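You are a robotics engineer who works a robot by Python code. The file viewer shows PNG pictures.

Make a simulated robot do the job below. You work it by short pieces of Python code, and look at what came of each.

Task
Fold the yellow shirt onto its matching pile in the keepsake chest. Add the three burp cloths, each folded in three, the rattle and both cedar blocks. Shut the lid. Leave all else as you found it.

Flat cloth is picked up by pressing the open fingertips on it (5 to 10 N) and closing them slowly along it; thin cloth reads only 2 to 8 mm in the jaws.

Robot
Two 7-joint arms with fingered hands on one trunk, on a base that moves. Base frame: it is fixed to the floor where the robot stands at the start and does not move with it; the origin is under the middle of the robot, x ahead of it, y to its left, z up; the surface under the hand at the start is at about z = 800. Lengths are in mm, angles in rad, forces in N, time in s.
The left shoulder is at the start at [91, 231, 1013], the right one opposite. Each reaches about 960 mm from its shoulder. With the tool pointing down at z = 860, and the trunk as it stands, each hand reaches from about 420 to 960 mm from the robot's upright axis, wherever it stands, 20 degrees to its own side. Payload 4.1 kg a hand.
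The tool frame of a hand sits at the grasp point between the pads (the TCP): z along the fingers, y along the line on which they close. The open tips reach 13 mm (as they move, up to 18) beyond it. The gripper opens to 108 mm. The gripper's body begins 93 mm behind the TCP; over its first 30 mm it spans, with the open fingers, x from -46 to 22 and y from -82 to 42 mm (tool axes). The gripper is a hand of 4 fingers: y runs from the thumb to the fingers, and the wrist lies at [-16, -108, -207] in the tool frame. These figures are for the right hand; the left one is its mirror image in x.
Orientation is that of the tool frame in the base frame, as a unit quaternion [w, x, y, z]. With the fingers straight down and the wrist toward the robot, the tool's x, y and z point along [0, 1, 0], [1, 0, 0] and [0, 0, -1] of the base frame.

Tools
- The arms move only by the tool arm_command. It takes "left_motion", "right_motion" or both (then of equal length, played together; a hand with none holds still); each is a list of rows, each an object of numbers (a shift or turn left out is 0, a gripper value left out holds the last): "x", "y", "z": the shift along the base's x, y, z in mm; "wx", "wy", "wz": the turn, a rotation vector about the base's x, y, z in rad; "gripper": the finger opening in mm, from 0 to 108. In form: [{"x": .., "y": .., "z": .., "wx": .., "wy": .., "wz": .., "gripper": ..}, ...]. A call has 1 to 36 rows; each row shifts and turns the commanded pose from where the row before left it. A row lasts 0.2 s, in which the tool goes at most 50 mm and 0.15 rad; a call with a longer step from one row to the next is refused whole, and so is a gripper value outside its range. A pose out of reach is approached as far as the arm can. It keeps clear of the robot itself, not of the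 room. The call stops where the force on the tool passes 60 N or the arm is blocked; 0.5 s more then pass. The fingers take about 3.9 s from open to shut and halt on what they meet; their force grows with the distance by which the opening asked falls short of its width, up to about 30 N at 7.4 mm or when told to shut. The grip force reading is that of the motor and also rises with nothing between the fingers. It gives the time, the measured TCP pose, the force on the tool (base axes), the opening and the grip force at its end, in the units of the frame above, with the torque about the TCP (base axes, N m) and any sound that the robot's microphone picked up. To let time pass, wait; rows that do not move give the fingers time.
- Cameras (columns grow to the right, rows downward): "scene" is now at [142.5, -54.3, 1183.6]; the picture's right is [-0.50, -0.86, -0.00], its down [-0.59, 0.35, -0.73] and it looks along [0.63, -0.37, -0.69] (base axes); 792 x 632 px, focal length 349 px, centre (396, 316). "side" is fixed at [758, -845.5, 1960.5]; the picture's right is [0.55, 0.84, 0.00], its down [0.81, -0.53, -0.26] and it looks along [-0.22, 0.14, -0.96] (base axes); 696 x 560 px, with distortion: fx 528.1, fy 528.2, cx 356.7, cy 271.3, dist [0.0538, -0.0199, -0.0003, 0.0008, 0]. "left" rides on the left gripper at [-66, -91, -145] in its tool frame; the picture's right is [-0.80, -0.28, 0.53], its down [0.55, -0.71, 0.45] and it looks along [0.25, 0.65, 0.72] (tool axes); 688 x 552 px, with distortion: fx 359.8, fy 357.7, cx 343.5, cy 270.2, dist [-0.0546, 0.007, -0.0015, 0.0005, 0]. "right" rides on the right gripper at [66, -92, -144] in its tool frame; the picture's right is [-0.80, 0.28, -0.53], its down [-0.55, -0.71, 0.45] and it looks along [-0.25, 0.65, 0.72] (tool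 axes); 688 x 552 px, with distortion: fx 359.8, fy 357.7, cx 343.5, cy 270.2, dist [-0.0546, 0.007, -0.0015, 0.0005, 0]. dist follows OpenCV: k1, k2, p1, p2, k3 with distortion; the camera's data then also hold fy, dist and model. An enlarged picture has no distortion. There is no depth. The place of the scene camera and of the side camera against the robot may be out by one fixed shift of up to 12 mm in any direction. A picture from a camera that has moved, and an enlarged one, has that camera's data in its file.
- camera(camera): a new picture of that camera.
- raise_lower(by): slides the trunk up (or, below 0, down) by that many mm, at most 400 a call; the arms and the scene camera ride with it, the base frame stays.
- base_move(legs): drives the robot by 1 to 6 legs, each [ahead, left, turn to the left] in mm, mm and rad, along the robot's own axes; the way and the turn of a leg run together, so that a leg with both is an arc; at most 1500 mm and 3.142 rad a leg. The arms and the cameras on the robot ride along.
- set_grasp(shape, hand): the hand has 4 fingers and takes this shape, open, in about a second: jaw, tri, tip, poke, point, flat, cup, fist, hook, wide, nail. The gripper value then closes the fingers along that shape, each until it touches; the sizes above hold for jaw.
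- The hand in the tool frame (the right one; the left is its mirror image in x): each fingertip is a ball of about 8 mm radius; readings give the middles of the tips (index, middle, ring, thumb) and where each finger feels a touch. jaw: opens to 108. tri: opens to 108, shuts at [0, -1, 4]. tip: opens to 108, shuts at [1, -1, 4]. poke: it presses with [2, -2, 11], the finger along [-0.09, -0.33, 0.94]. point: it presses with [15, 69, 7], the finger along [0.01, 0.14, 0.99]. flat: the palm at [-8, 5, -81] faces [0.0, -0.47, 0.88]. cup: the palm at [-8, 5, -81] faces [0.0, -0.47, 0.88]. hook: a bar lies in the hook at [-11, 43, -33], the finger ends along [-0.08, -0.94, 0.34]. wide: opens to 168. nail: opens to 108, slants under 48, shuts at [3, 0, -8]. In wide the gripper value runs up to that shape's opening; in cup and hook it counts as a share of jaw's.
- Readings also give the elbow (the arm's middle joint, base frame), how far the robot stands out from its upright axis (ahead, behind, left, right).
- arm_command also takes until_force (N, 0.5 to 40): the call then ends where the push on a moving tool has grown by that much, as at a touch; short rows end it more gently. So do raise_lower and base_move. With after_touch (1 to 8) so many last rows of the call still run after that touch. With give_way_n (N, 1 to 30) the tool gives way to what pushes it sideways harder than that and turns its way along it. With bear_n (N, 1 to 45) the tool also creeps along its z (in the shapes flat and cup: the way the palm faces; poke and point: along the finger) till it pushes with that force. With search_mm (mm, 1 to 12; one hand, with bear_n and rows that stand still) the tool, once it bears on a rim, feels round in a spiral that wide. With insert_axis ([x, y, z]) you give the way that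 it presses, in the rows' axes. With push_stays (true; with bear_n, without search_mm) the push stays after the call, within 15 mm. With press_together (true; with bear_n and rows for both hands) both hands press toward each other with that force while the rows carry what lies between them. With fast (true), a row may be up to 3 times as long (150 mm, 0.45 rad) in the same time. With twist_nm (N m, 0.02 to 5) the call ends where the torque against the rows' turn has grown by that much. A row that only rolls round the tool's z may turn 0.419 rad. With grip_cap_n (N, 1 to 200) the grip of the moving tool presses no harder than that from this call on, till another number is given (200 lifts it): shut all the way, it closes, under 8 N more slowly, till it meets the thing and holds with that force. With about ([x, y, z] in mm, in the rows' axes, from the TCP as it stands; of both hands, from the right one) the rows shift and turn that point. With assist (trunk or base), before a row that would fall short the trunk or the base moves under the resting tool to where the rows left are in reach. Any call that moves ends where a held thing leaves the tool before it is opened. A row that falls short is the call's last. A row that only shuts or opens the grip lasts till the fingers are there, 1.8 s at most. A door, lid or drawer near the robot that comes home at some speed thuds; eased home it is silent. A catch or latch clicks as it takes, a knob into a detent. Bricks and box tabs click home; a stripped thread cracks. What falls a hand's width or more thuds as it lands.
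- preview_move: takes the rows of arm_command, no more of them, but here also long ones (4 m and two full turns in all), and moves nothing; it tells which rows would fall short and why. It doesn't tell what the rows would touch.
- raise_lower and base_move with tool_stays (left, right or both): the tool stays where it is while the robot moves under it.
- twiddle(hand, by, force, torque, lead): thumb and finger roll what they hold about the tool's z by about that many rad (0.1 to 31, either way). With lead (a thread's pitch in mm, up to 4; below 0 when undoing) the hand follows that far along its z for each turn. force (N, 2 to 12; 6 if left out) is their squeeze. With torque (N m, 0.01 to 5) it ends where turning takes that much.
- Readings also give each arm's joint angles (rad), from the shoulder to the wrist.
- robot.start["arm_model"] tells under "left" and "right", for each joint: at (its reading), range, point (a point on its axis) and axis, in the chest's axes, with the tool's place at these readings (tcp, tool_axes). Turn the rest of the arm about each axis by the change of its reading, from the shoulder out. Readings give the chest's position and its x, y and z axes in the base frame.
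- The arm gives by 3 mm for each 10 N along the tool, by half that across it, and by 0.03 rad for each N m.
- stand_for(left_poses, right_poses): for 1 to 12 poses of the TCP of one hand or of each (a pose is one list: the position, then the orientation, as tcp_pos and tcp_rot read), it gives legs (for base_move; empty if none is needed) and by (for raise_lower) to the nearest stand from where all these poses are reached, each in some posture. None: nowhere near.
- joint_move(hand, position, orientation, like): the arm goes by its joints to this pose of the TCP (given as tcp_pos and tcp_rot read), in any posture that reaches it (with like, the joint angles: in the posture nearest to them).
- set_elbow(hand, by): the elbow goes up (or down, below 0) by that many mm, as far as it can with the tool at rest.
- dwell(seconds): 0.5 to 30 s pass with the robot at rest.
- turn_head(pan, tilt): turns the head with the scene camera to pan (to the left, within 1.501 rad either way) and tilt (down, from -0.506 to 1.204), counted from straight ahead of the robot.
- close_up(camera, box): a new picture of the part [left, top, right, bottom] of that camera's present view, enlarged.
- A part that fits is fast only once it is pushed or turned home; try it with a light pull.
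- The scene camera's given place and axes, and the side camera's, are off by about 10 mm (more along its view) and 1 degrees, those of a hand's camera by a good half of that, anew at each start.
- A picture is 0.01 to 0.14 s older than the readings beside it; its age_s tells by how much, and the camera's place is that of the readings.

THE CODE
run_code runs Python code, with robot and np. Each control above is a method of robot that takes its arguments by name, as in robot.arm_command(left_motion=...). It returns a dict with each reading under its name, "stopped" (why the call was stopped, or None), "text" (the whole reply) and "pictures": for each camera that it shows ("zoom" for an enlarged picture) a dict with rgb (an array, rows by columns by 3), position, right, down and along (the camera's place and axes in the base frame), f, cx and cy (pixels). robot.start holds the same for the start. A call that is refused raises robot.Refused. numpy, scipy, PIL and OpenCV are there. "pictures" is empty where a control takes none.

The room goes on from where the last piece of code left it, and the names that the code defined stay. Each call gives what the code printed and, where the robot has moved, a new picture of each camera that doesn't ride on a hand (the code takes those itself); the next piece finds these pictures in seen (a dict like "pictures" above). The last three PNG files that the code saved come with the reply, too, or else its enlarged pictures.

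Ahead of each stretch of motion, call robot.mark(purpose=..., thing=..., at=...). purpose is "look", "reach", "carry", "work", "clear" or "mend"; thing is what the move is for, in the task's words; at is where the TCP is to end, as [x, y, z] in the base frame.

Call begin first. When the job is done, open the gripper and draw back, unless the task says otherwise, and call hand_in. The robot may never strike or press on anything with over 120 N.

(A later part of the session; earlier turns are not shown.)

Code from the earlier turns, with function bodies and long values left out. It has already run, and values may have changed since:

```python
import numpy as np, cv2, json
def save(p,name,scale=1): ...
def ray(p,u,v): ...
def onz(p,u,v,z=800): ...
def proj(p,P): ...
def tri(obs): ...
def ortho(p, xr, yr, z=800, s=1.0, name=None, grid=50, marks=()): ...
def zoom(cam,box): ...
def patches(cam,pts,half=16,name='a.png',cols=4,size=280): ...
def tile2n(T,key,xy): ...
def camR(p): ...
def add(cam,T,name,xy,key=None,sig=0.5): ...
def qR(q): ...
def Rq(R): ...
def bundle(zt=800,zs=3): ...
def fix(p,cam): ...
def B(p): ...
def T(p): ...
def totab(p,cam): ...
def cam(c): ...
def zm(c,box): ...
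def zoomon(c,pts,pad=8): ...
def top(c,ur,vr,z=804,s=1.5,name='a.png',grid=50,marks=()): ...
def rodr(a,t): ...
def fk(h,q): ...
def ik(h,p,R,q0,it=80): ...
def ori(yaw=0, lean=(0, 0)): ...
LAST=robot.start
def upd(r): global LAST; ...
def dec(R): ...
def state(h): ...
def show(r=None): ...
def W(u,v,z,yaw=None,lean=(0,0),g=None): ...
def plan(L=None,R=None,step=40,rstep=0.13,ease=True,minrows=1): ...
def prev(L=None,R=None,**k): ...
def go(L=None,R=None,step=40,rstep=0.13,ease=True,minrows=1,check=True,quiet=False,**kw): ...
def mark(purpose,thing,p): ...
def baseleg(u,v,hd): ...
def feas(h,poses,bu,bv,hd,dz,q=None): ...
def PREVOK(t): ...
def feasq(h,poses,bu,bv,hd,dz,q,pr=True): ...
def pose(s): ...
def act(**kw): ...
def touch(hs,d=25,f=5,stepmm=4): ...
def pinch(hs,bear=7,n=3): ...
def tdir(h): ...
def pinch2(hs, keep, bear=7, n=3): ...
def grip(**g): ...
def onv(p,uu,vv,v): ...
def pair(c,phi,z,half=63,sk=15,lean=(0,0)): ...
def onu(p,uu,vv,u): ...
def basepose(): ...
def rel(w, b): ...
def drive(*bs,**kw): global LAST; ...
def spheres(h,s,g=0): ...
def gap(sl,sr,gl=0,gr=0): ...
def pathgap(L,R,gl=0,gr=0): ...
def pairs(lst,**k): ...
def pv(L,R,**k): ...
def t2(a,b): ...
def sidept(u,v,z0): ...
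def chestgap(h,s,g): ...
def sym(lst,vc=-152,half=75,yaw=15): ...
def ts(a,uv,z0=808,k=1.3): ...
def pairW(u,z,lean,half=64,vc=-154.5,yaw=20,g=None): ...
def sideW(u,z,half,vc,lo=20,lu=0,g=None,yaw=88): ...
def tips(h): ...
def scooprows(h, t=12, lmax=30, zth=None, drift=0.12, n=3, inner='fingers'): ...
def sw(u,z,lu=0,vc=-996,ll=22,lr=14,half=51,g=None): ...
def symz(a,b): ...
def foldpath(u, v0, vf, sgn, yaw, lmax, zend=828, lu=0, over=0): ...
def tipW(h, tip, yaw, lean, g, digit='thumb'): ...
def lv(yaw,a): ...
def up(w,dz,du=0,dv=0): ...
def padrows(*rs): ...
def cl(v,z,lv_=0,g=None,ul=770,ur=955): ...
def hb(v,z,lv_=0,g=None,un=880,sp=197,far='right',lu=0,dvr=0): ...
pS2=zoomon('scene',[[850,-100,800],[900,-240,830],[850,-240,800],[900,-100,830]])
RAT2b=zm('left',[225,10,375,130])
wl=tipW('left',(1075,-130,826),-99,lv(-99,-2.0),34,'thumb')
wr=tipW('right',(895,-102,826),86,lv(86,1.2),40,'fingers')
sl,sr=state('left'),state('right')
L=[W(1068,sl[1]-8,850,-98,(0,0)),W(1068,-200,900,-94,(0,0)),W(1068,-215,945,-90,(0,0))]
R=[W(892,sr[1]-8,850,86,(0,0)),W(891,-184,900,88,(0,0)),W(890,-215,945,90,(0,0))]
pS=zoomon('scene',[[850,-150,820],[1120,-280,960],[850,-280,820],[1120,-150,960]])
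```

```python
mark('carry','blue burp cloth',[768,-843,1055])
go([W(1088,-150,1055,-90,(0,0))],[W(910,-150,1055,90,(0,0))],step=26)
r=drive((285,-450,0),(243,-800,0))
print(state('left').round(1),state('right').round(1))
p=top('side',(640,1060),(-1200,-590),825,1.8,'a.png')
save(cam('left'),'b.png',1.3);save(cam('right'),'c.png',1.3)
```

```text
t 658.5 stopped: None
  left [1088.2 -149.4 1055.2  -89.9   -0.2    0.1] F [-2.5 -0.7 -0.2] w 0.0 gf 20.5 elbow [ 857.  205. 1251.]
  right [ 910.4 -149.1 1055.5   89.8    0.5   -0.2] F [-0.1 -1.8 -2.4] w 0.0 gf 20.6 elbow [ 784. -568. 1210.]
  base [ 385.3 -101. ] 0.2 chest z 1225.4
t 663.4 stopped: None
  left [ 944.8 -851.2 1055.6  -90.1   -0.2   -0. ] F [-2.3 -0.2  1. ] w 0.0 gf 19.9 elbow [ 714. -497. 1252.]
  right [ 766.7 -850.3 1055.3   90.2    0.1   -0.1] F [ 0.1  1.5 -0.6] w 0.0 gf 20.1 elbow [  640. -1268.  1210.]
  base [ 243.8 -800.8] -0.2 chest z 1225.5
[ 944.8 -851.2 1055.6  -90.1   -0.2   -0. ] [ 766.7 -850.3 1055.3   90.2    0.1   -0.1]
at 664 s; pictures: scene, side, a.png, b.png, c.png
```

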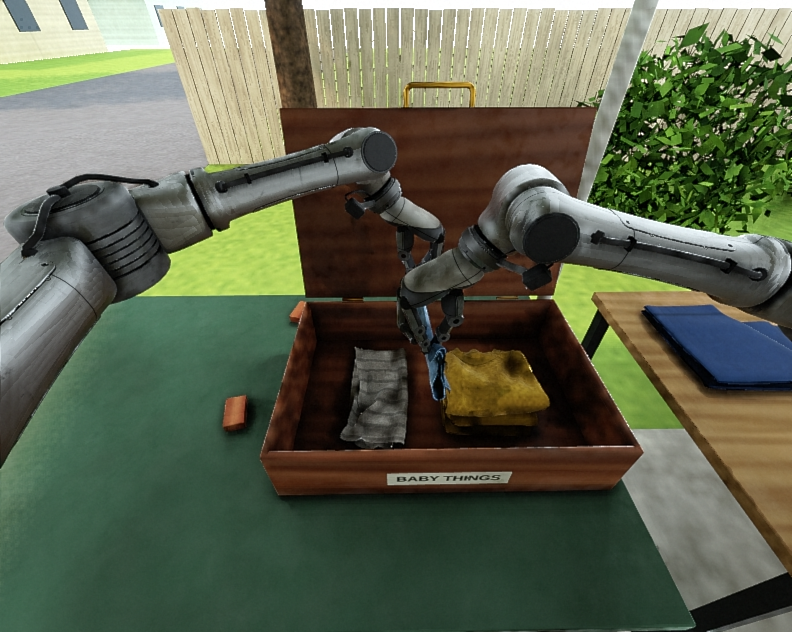

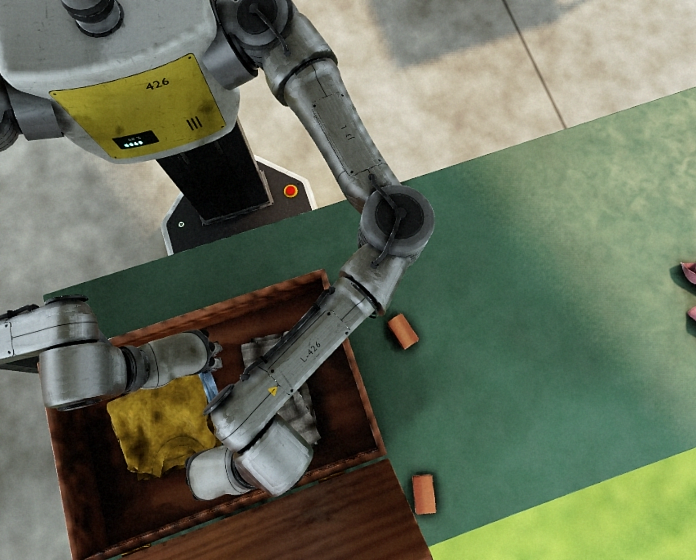

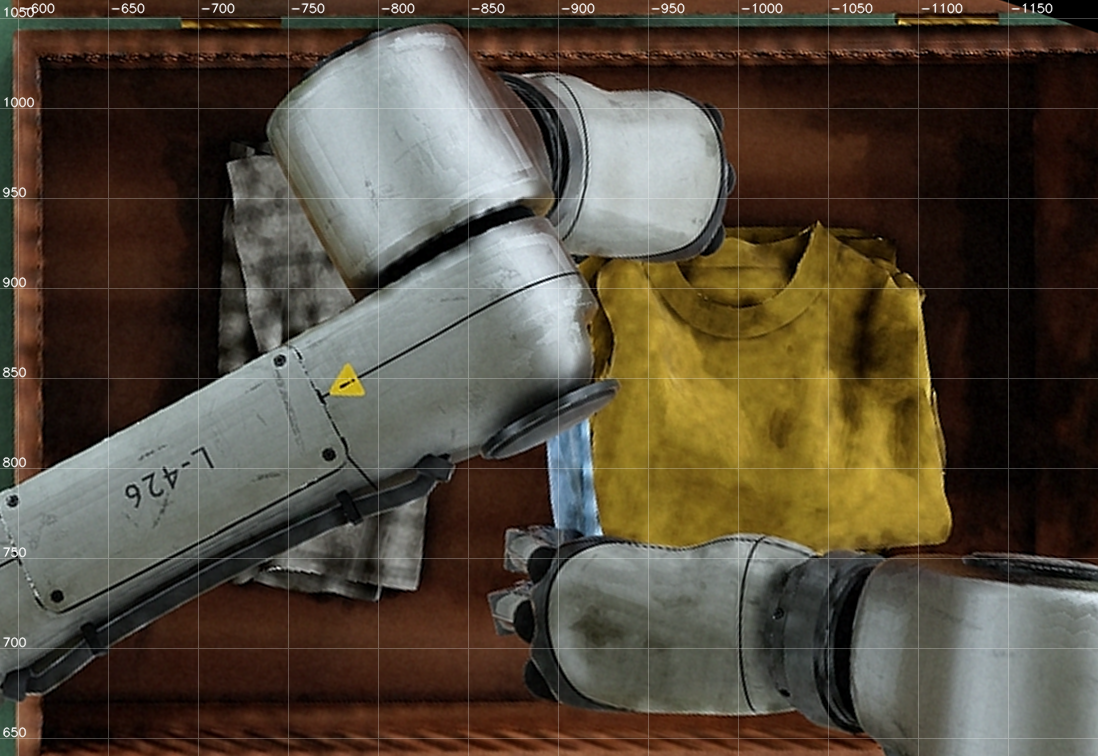

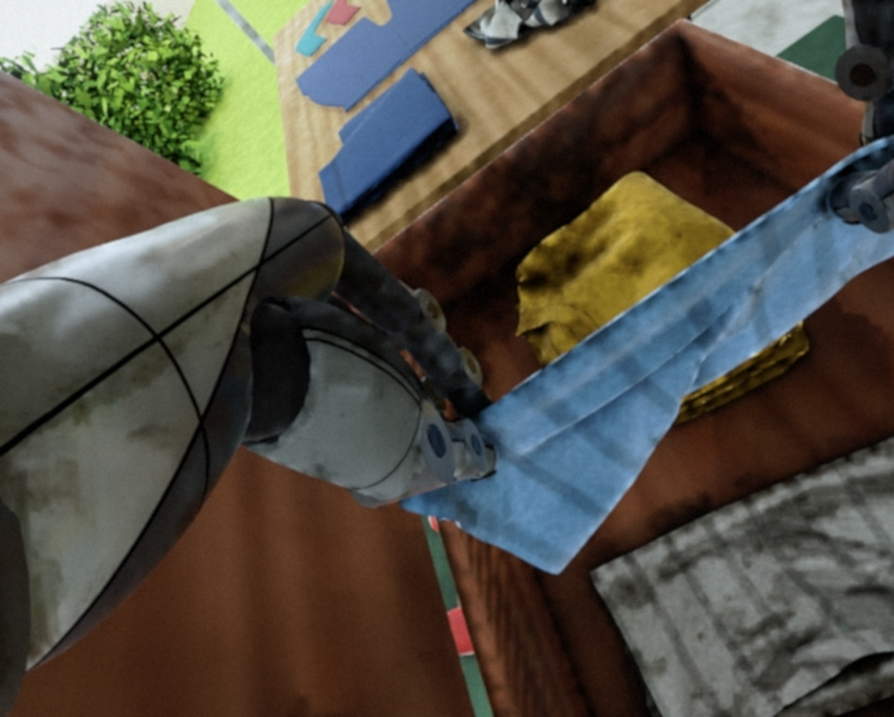

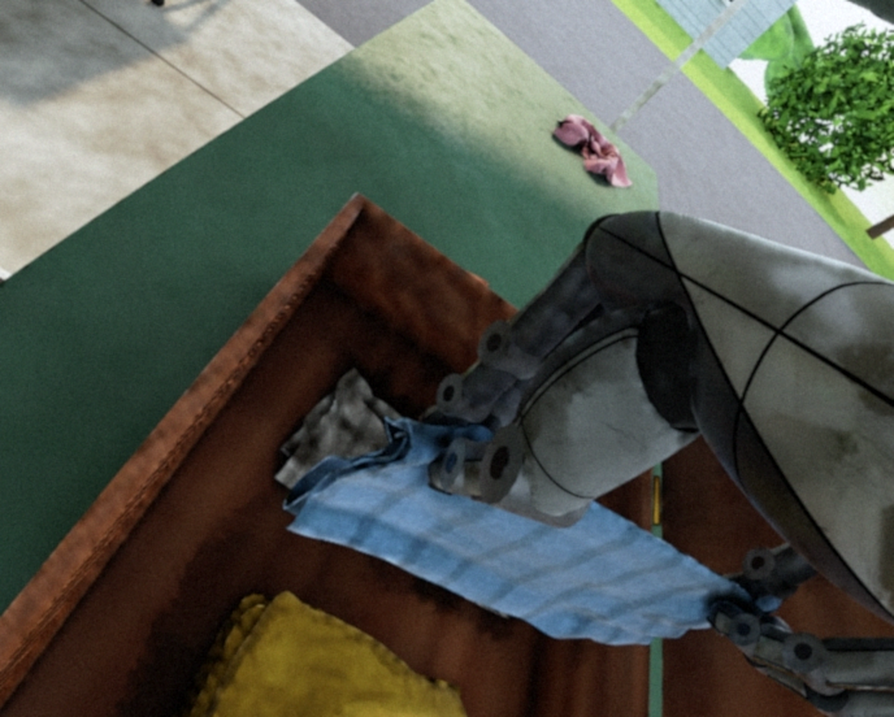

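```python
pLc=cam('left');pRc=cam('right')
def shifted(p,d):
    q=dict(p);q['position']=np.array(p['position'])+d;return q
d=np.array([1067.9,-215,940.6])-state('left')[:3]
P,e=tri([(pS,388/1.3,275/1.3),(shifted(pLc,d),558/1.3,572/1.3)]);print('far bottom rel L',P-[1067.9,-215,940.6],e)
d=np.array([889.9,-215.9,941.5])-state('right')[:3]
P,e=tri([(pS,612/1.3,721/1.3),(shifted(pRc,d),286/1.3,510/1.3)]);print('near bottom rel R',P-[889.9,-215.9,941.5],e)
P,e=tri([(pS,661/1.3,692/1.3),(shifted(pRc,d),288/1.3,531/1.3)]);print('near hem rel R',P-[889.9,-215.9,941.5],e)
pS3=zm('scene',[320,300,480,460]);save(pS3,'a.png',1.3)
```

```text
far bottom rel L [  5.41398434  37.09005309 -80.24968043] [0.8, 0.8]
near bottom rel R [-32.38521094 -27.36969437 -90.29411383] [0.7, 0.7]
near hem rel R [-31.05245845 -41.50599025 -70.81849967] [0.6, 0.6]
at 664 s; pictures: a.png
```

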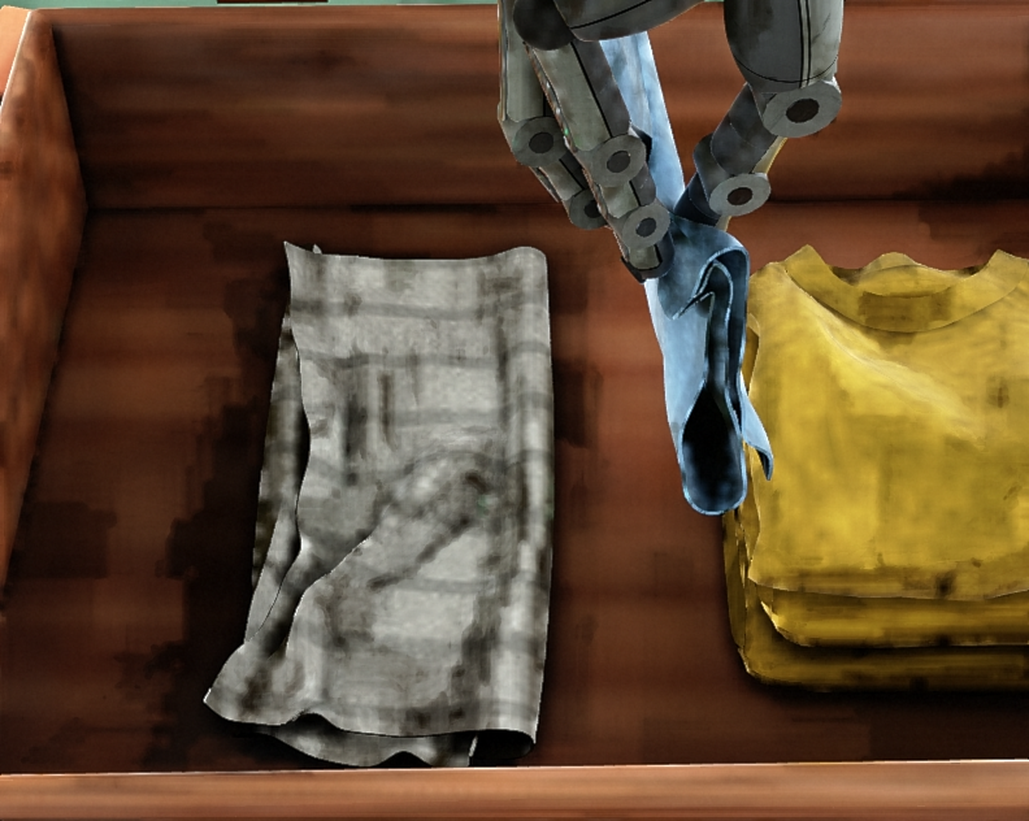

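```python
pp=[(-866,-840,975,12,0),(-856,-832,924,18,2),(-826,-812,919,18,5),(-790,-784,906,15,8),(-756,-754,888,10,8),(-734,-734,872,6,5),(-738,-738,851,3,2)]
L=[W(944,a,z,-90,(0,l1)) for a,b,z,l1,l2 in pp];R=[W(768,b,z,90,(0,l2)) for a,b,z,l1,l2 in pp]
print(pv(L,R,step=18),pathgap(L,R))
print([chestgap('left',w['s'],0) for w in L],[chestgap('right',w['s'],0) for w in R])
print(feasq('left',L,243.8,-800.8,-0.2,239,np.array(LAST['left_joint angles'])))
print(feasq('right',R,243.8,-800.8,-0.2,239,np.array(LAST['right_joint angles'])))
```

```text
(18, 'every row is in reach') [(73, 20, 11), (73, 20, 11), (77, 20, 11), (81, 20, 11), (80, 20, 11), (80, 20, 11), (81, 20, 11)]
[(56, 8), (42, 8), (42, 9), (40, 9), (40, 9), (39, 10), (38, 11)] [(88, 0), (79, 1), (78, 1), (78, 1), (77, 2), (71, 2), (51, 20)]
    [ 944. -866.  975.  -90.    0.   12.] 0.82 [ 1.17  0.42 -0.83  1.29  1.66 -1.13 -0.71] elbow [ 692. -504. 1122.]
    [ 944. -856.  924.  -90.    0.   18.] 0.78 [ 1.03  0.37 -0.71  1.24  1.63 -1.12 -0.86] elbow [ 671. -504. 1069.]
    [ 944. -826.  919.  -90.    0.   18.] 0.81 [ 0.99  0.41 -0.67  1.27  1.64 -1.16 -0.89] elbow [ 664. -486. 1062.]
    [ 944. -790.  906.  -90.    0.   15.] 0.82 [ 0.98  0.47 -0.69  1.28  1.64 -1.18 -0.91] elbow [ 659. -466. 1064.]
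    [ 944. -756.  888.  -90.    0.   10.] 0.81 [ 0.98  0.52 -0.75  1.28  1.64 -1.2  -0.91] elbow [ 658. -449. 1072.]
    [ 944. -734.  872.  -90.    0.    6.] 0.81 [ 0.99  0.54 -0.81  1.28  1.63 -1.2  -0.91] elbow [ 658. -441. 1077.]
    [ 944. -738.  851.  -90.    0.    3.] 0.83 [ 1.    0.52 -0.86  1.25  1.59 -1.18 -0.9 ] elbow [ 661. -451. 1076.]
[0.82, 0.78, 0.81, 0.82, 0.81, 0.81, 0.83]
    [ 768. -840.  975.   90.    0.    0.] 0.39 [ 1.11  0.89 -1.07  2.12  1.52 -1.02 -0.2 ] elbow [  634. -1257.  1166.]
    [ 768. -832.  924.   90.    0.    2.] 0.44 [ 1.06  0.83 -1.14  2.08  1.41 -1.01 -0.2 ] elbow [  636. -1243.  1138.]
    [ 768. -812.  919.   90.    0.    5.] 0.46 [ 1.11  0.77 -1.19  2.05  1.37 -1.03 -0.13] elbow [  652. -1219.  1142.]
    [ 768. -784.  906.   90.    0.    8.] 0.52 [ 1.15  0.68 -1.25  2.    1.33 -1.05 -0.07] elbow [  669. -1186.  1141.]
    [ 768. -754.  888.   90.    0.    8.] 0.58 [ 1.15  0.6  -1.28  1.93  1.28 -1.04 -0.05] elbow [  675. -1158.  1126.]
    [ 768. -734.  872.   90.    0.    5.] 0.62 [ 1.1   0.55 -1.26  1.89  1.23 -1.01 -0.07] elbow [  670. -1148.  1103.]
    [ 768. -738.  851.   90.    0.    2.] 0.63 [ 1.02  0.55 -1.23  1.88  1.21 -0.97 -0.13] elbow [  655. -1157.  1077.]
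[0.39, 0.44, 0.46, 0.52, 0.58, 0.62, 0.63]
at 664 s; pictures: scene, side
```

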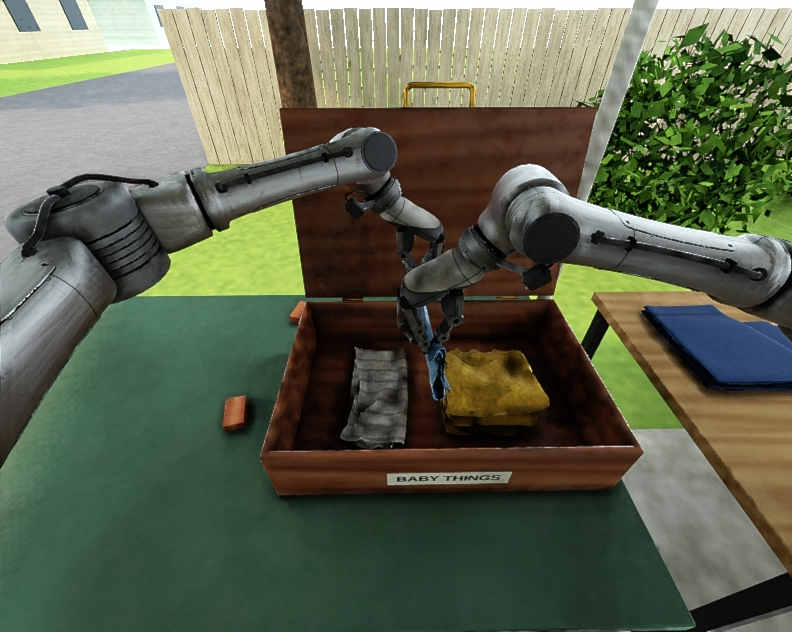

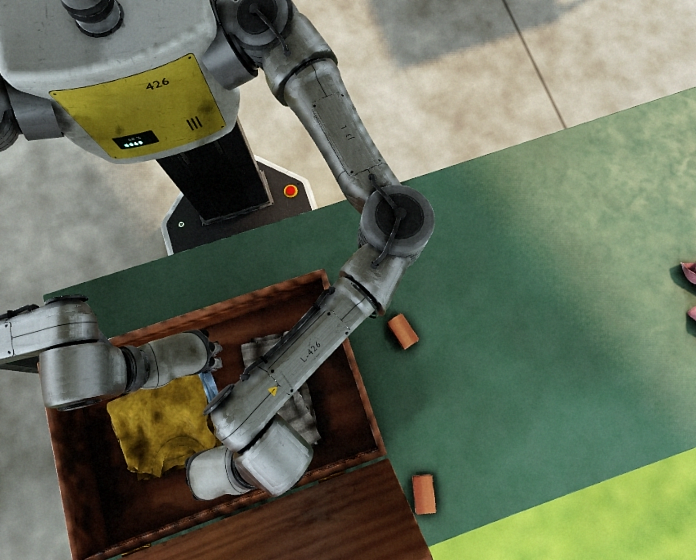

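```python
mark('carry','blue burp cloth',[768,-738,851])
go(L[:4],R[:4],step=20)
pS3=zm('scene',[310,300,480,470]);save(pS3,'a.png',1.3)
save(cam('left'),'b.png',1.3);save(cam('right'),'c.png',1.3)
```

```text
t 667.8 stopped: None
  left [ 944.  -790.3  906.4  -90.     0.1   14.8] F [ 0.2 -1.   0.3] w 0.0 gf 19.7 elbow [ 678. -434. 1127.]
  right [ 767.8 -783.   906.4   90.     0.     8.1] F [ 0.9 -1.8 -1.3] w 0.0 gf 19.8 elbow [  669. -1187.  1124.]
  base [ 243.8 -800.6] -0.2 chest z 1225.2
at 668 s; pictures: scene, side, a.png, b.png, c.png
```

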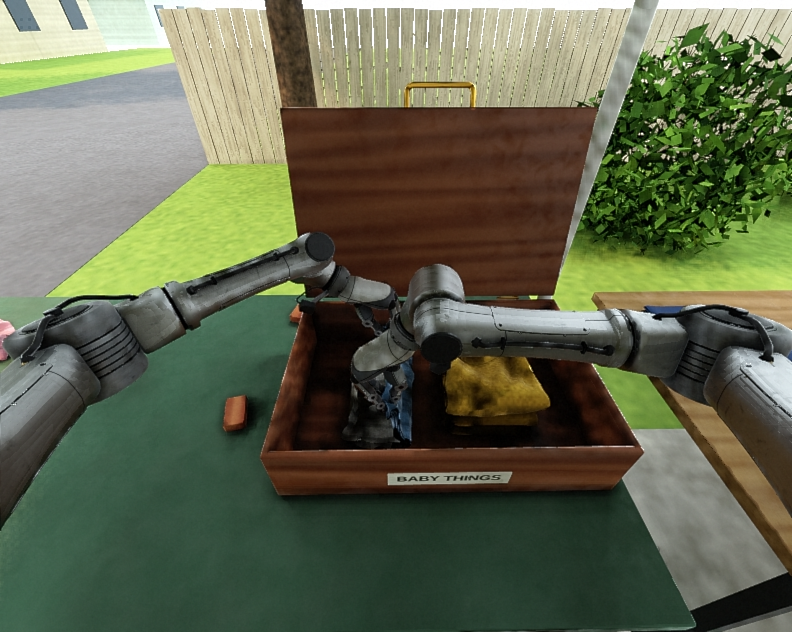

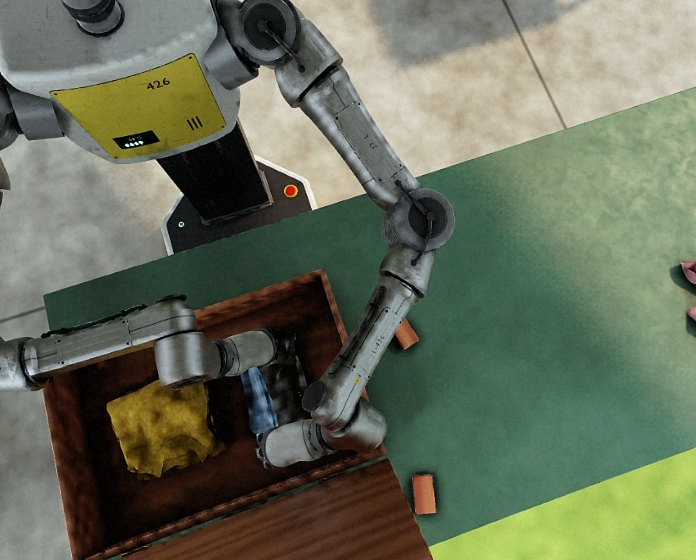

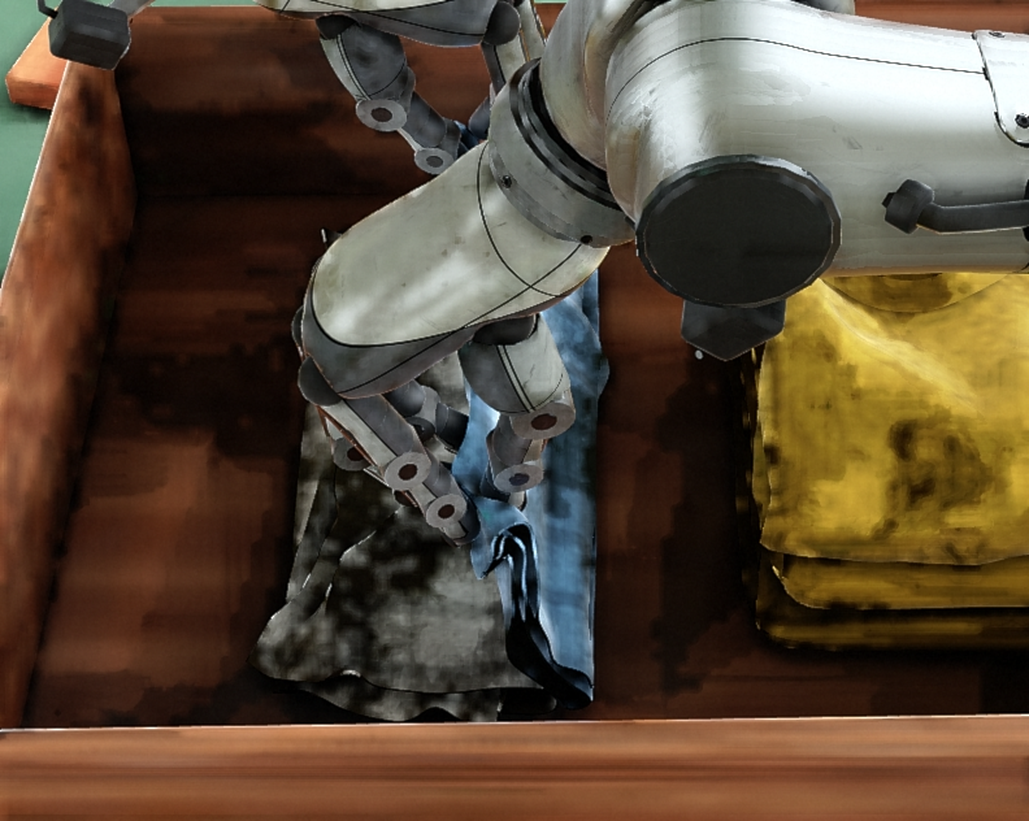

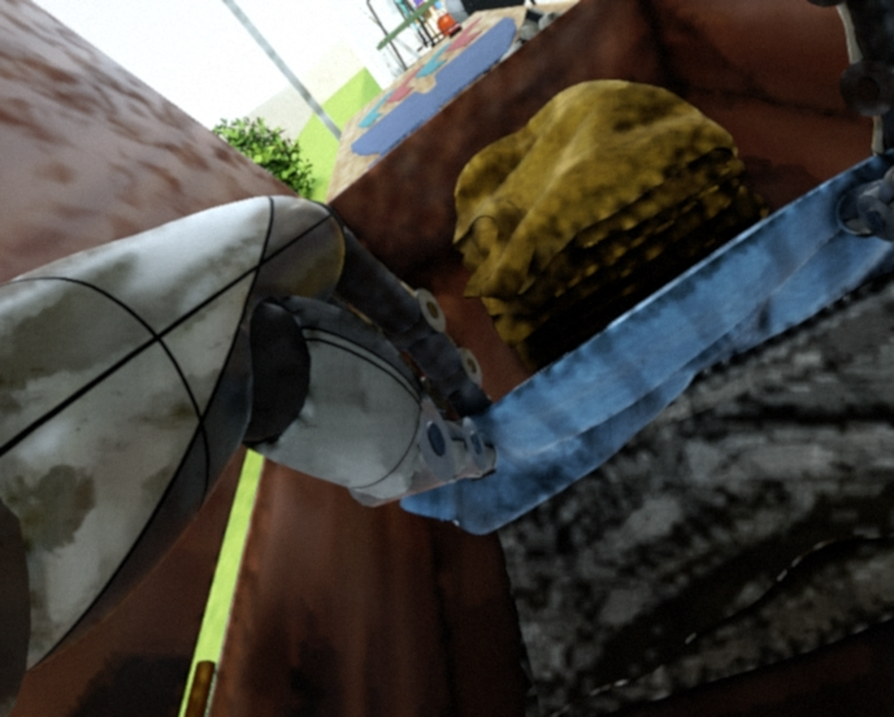

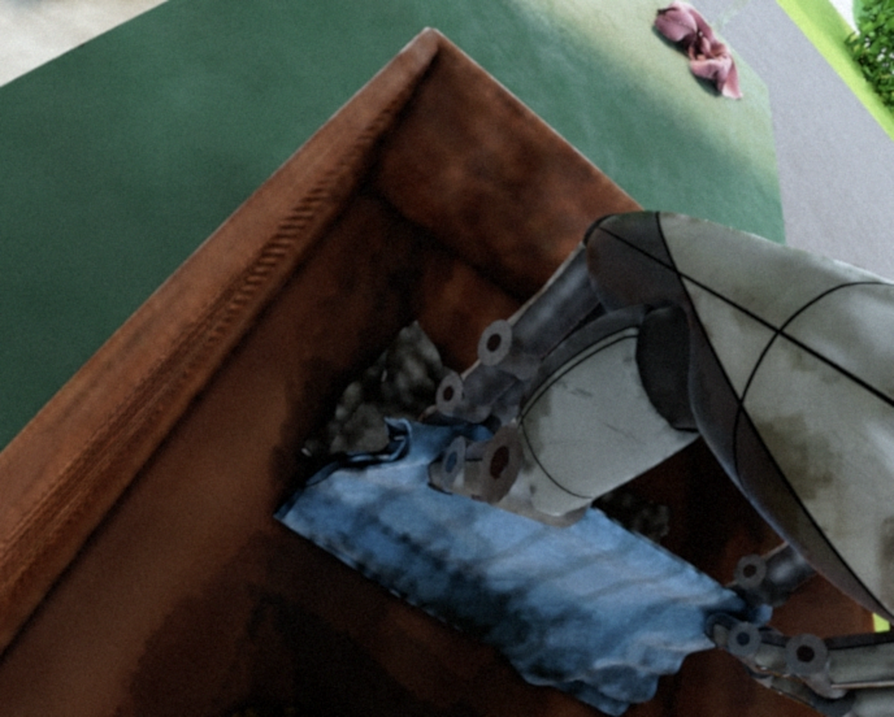

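```python
go(L[4:],R[4:],step=16)
pS3=zm('scene',[310,300,480,470]);save(pS3,'a.png',1.3)
save(cam('left'),'b.png',1.3);save(cam('right'),'c.png',1.3)
```

```text
t 670.5 stopped: None
  left [ 944.1 -739.1  850.5  -90.     0.     3.4] F [ 0.2 -0.   0.3] w 0.0 gf 19.7 elbow [ 677. -430. 1127.]
  right [ 768.2 -739.1  850.2   90.    -0.     1.8] F [-2.1  0.8 -0.5] w 0.0 gf 20.1 elbow [  658. -1162.  1074.]
  base [ 243.8 -800.6] -0.2 chest z 1226.0
at 670 s; pictures: scene, side, a.png, b.png, c.png
```

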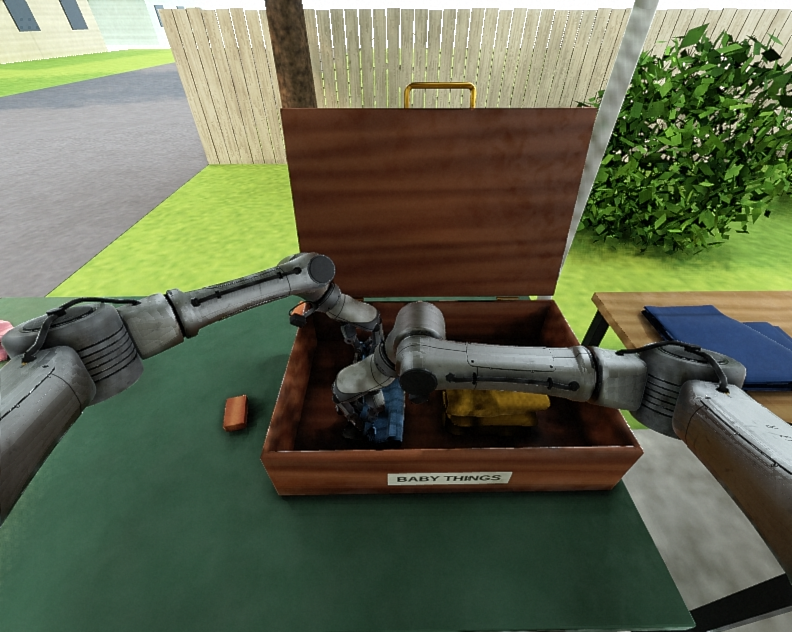

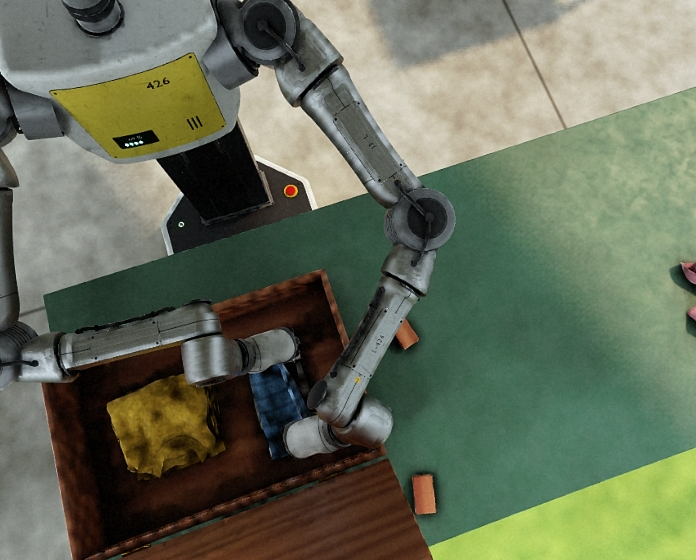

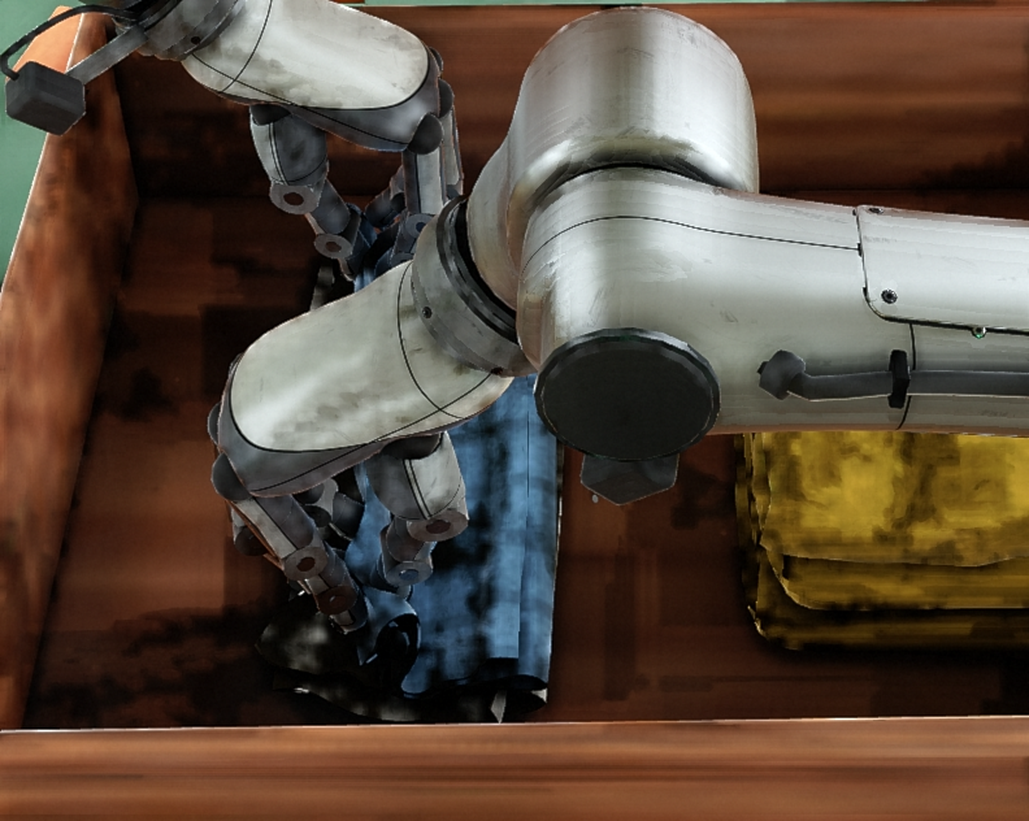

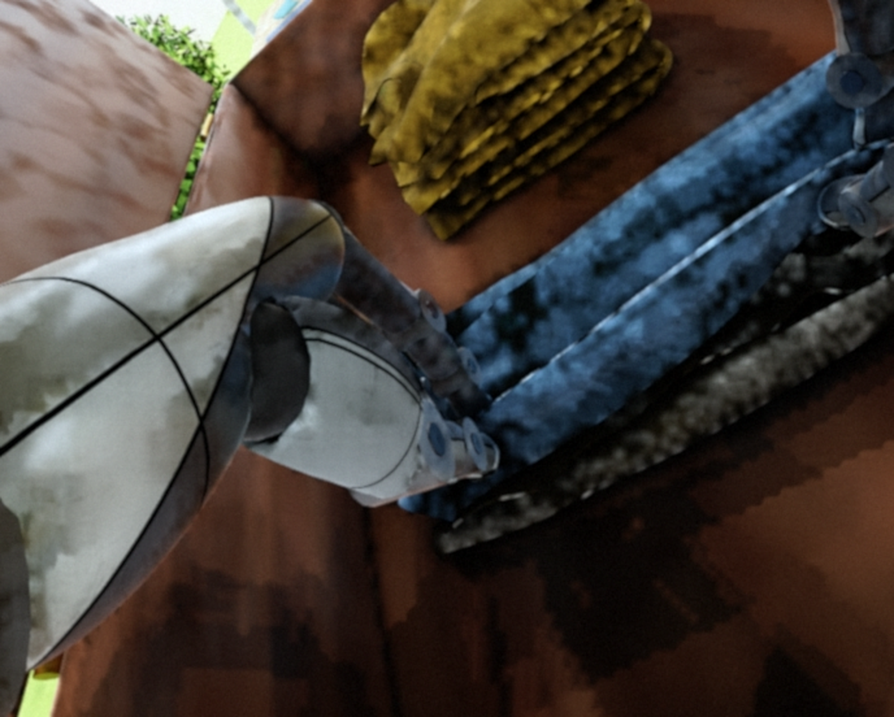

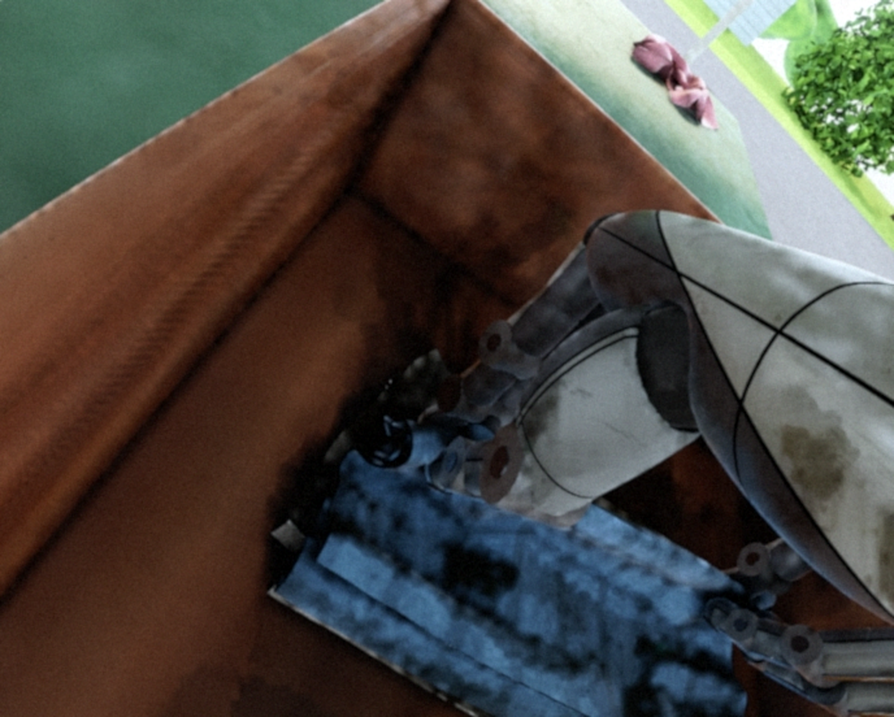

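```python
mark('clear','blue burp cloth',[780,-735,1010])
go([W(944,-736,845,-90,(0,1),g=50)],[W(768,-736,845,90,(0,1),g=50)],minrows=9)
go([W(944,-734,880,-90,(0,0)),W(940,-700,1005,-90,(0,0))],[W(768,-734,880,90,(0,0)),W(765,-760,1005,90,(0,0))],step=30)
pS3=zm('scene',[310,300,480,470]);save(pS3,'a.png',1.3)
save(cam('left'),'b.png',1.3);save(cam('right'),'c.png',1.3)
```

```text
t 672.5 stopped: None
  left [ 943.4 -735.5  844.4  -90.1    0.1    0.9] F [ 0.4  0.  -0.2] w 48.3 gf 0.0 elbow [ 678. -434. 1128.]
  right [ 768.3 -735.8  845.4   90.1    0.1    1.3] F [-0.8  0.3 -0.4] w 49.3 gf 0.0 elbow [  657. -1160.  1070.]
  base [ 243.8 -800.6] -0.2 chest z 1226.0
t 675.1 stopped: None
  left [ 939.4 -699.2 1005.5  -89.6   -0.1   -0. ] F [ 0.3 -0.7  0.3] w 48.3 gf 0.0 elbow [ 674. -385. 1218.]
  right [ 764.7 -760.  1004.9   90.     0.1   -0.2] F [-1.6  0.7 -1.5] w 49.3 gf 0.0 elbow [  677. -1195.  1163.]
  base [ 243.8 -800.6] -0.2 chest z 1225.4
at 675 s; pictures: scene, side, a.png, b.png, c.png
```

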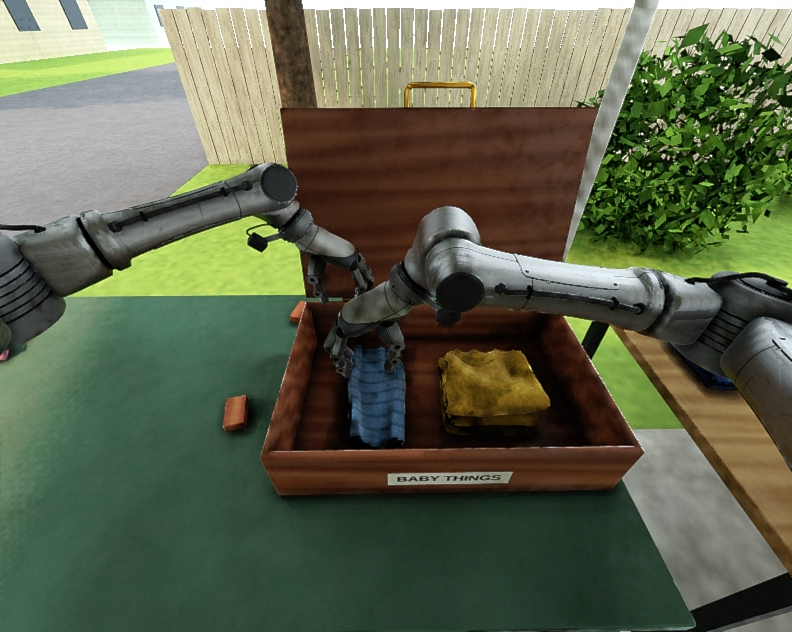

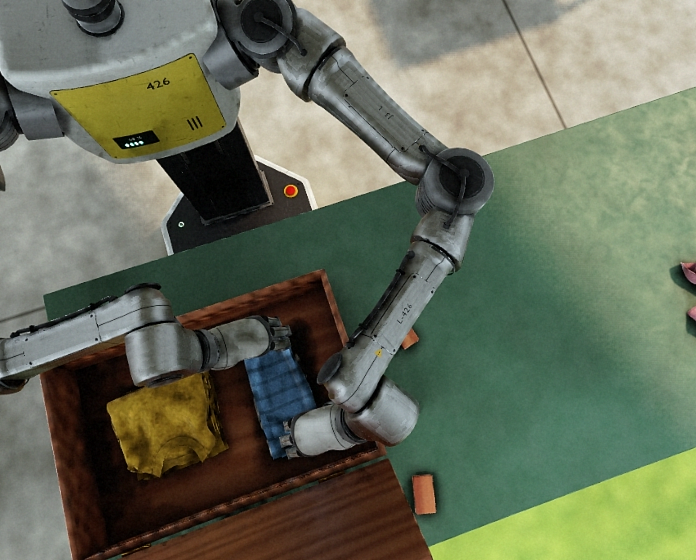

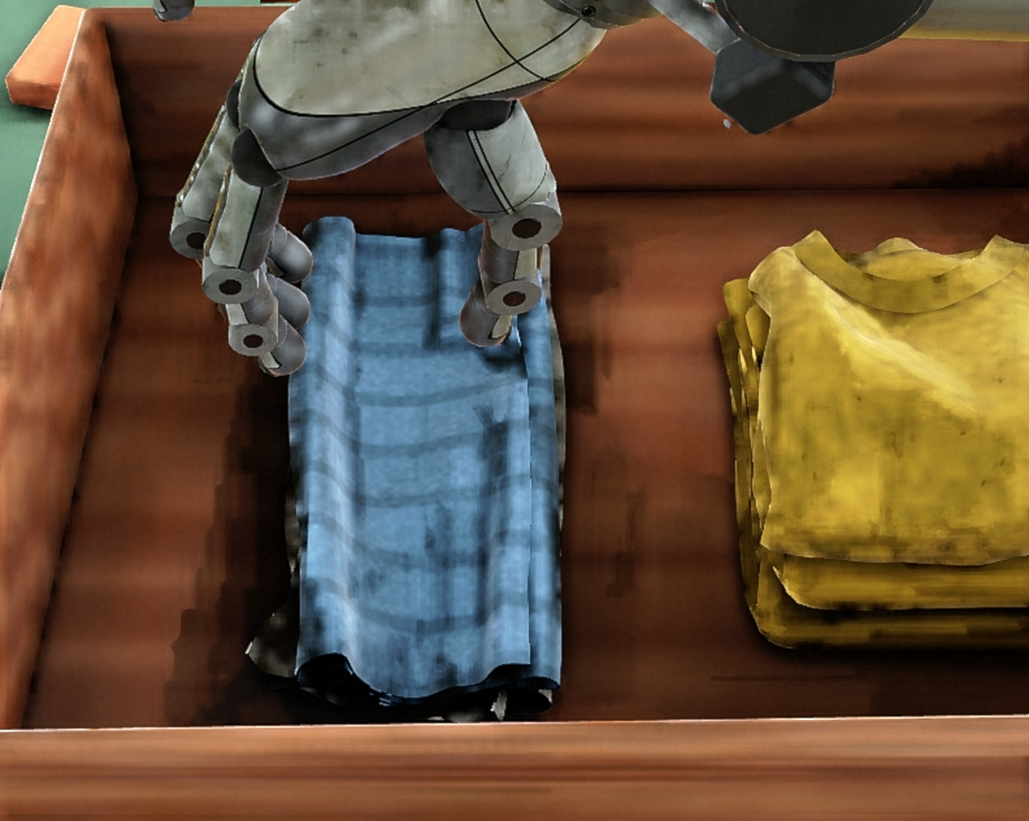

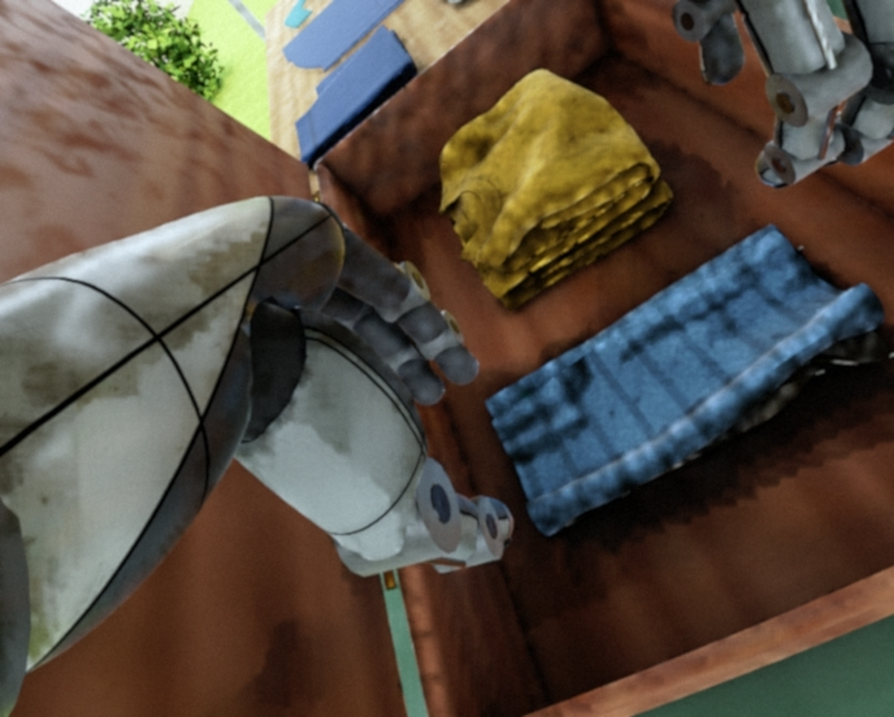

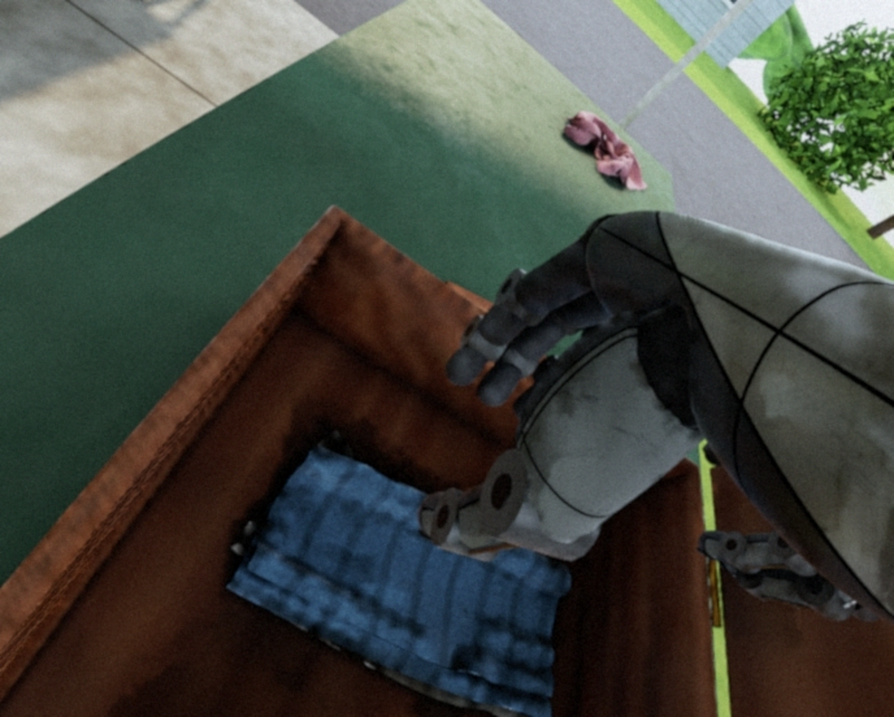

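```python
mark('reach','pink burp cloth',[1081,21,1005])
r=drive((285,-450,0),(385,-80,0))
PK=zoomon('scene',[[850,110,800],[1100,350,850],[850,350,800],[1100,110,850]]);save(PK,'a.png',1.4)
PKR=zoomon('right',[[850,110,800],[1100,350,850],[850,350,800],[1100,110,850]]);save(PKR,'b.png',1.4)
ortho(PK,(830,1130),(80,380),812,3.2,'c.png',50,())
```

```text
t 680.0 stopped: None
  left [1080.3   21.2 1005.5  -89.8   -0.1   -0. ] F [-0.8 -1.4  0.2] w 48.3 gf 0.0 elbow [ 815.  336. 1218.]
  right [ 905.   -39.3 1005.    89.9    0.1   -0.2] F [-2.1 -1.1  0.3] w 49.3 gf 0.1 elbow [ 816. -474. 1163.]
  base [383.  -79.1] -0.3 chest z 1225.4
at 680 s; pictures: scene, side, a.png, b.png, c.png
```

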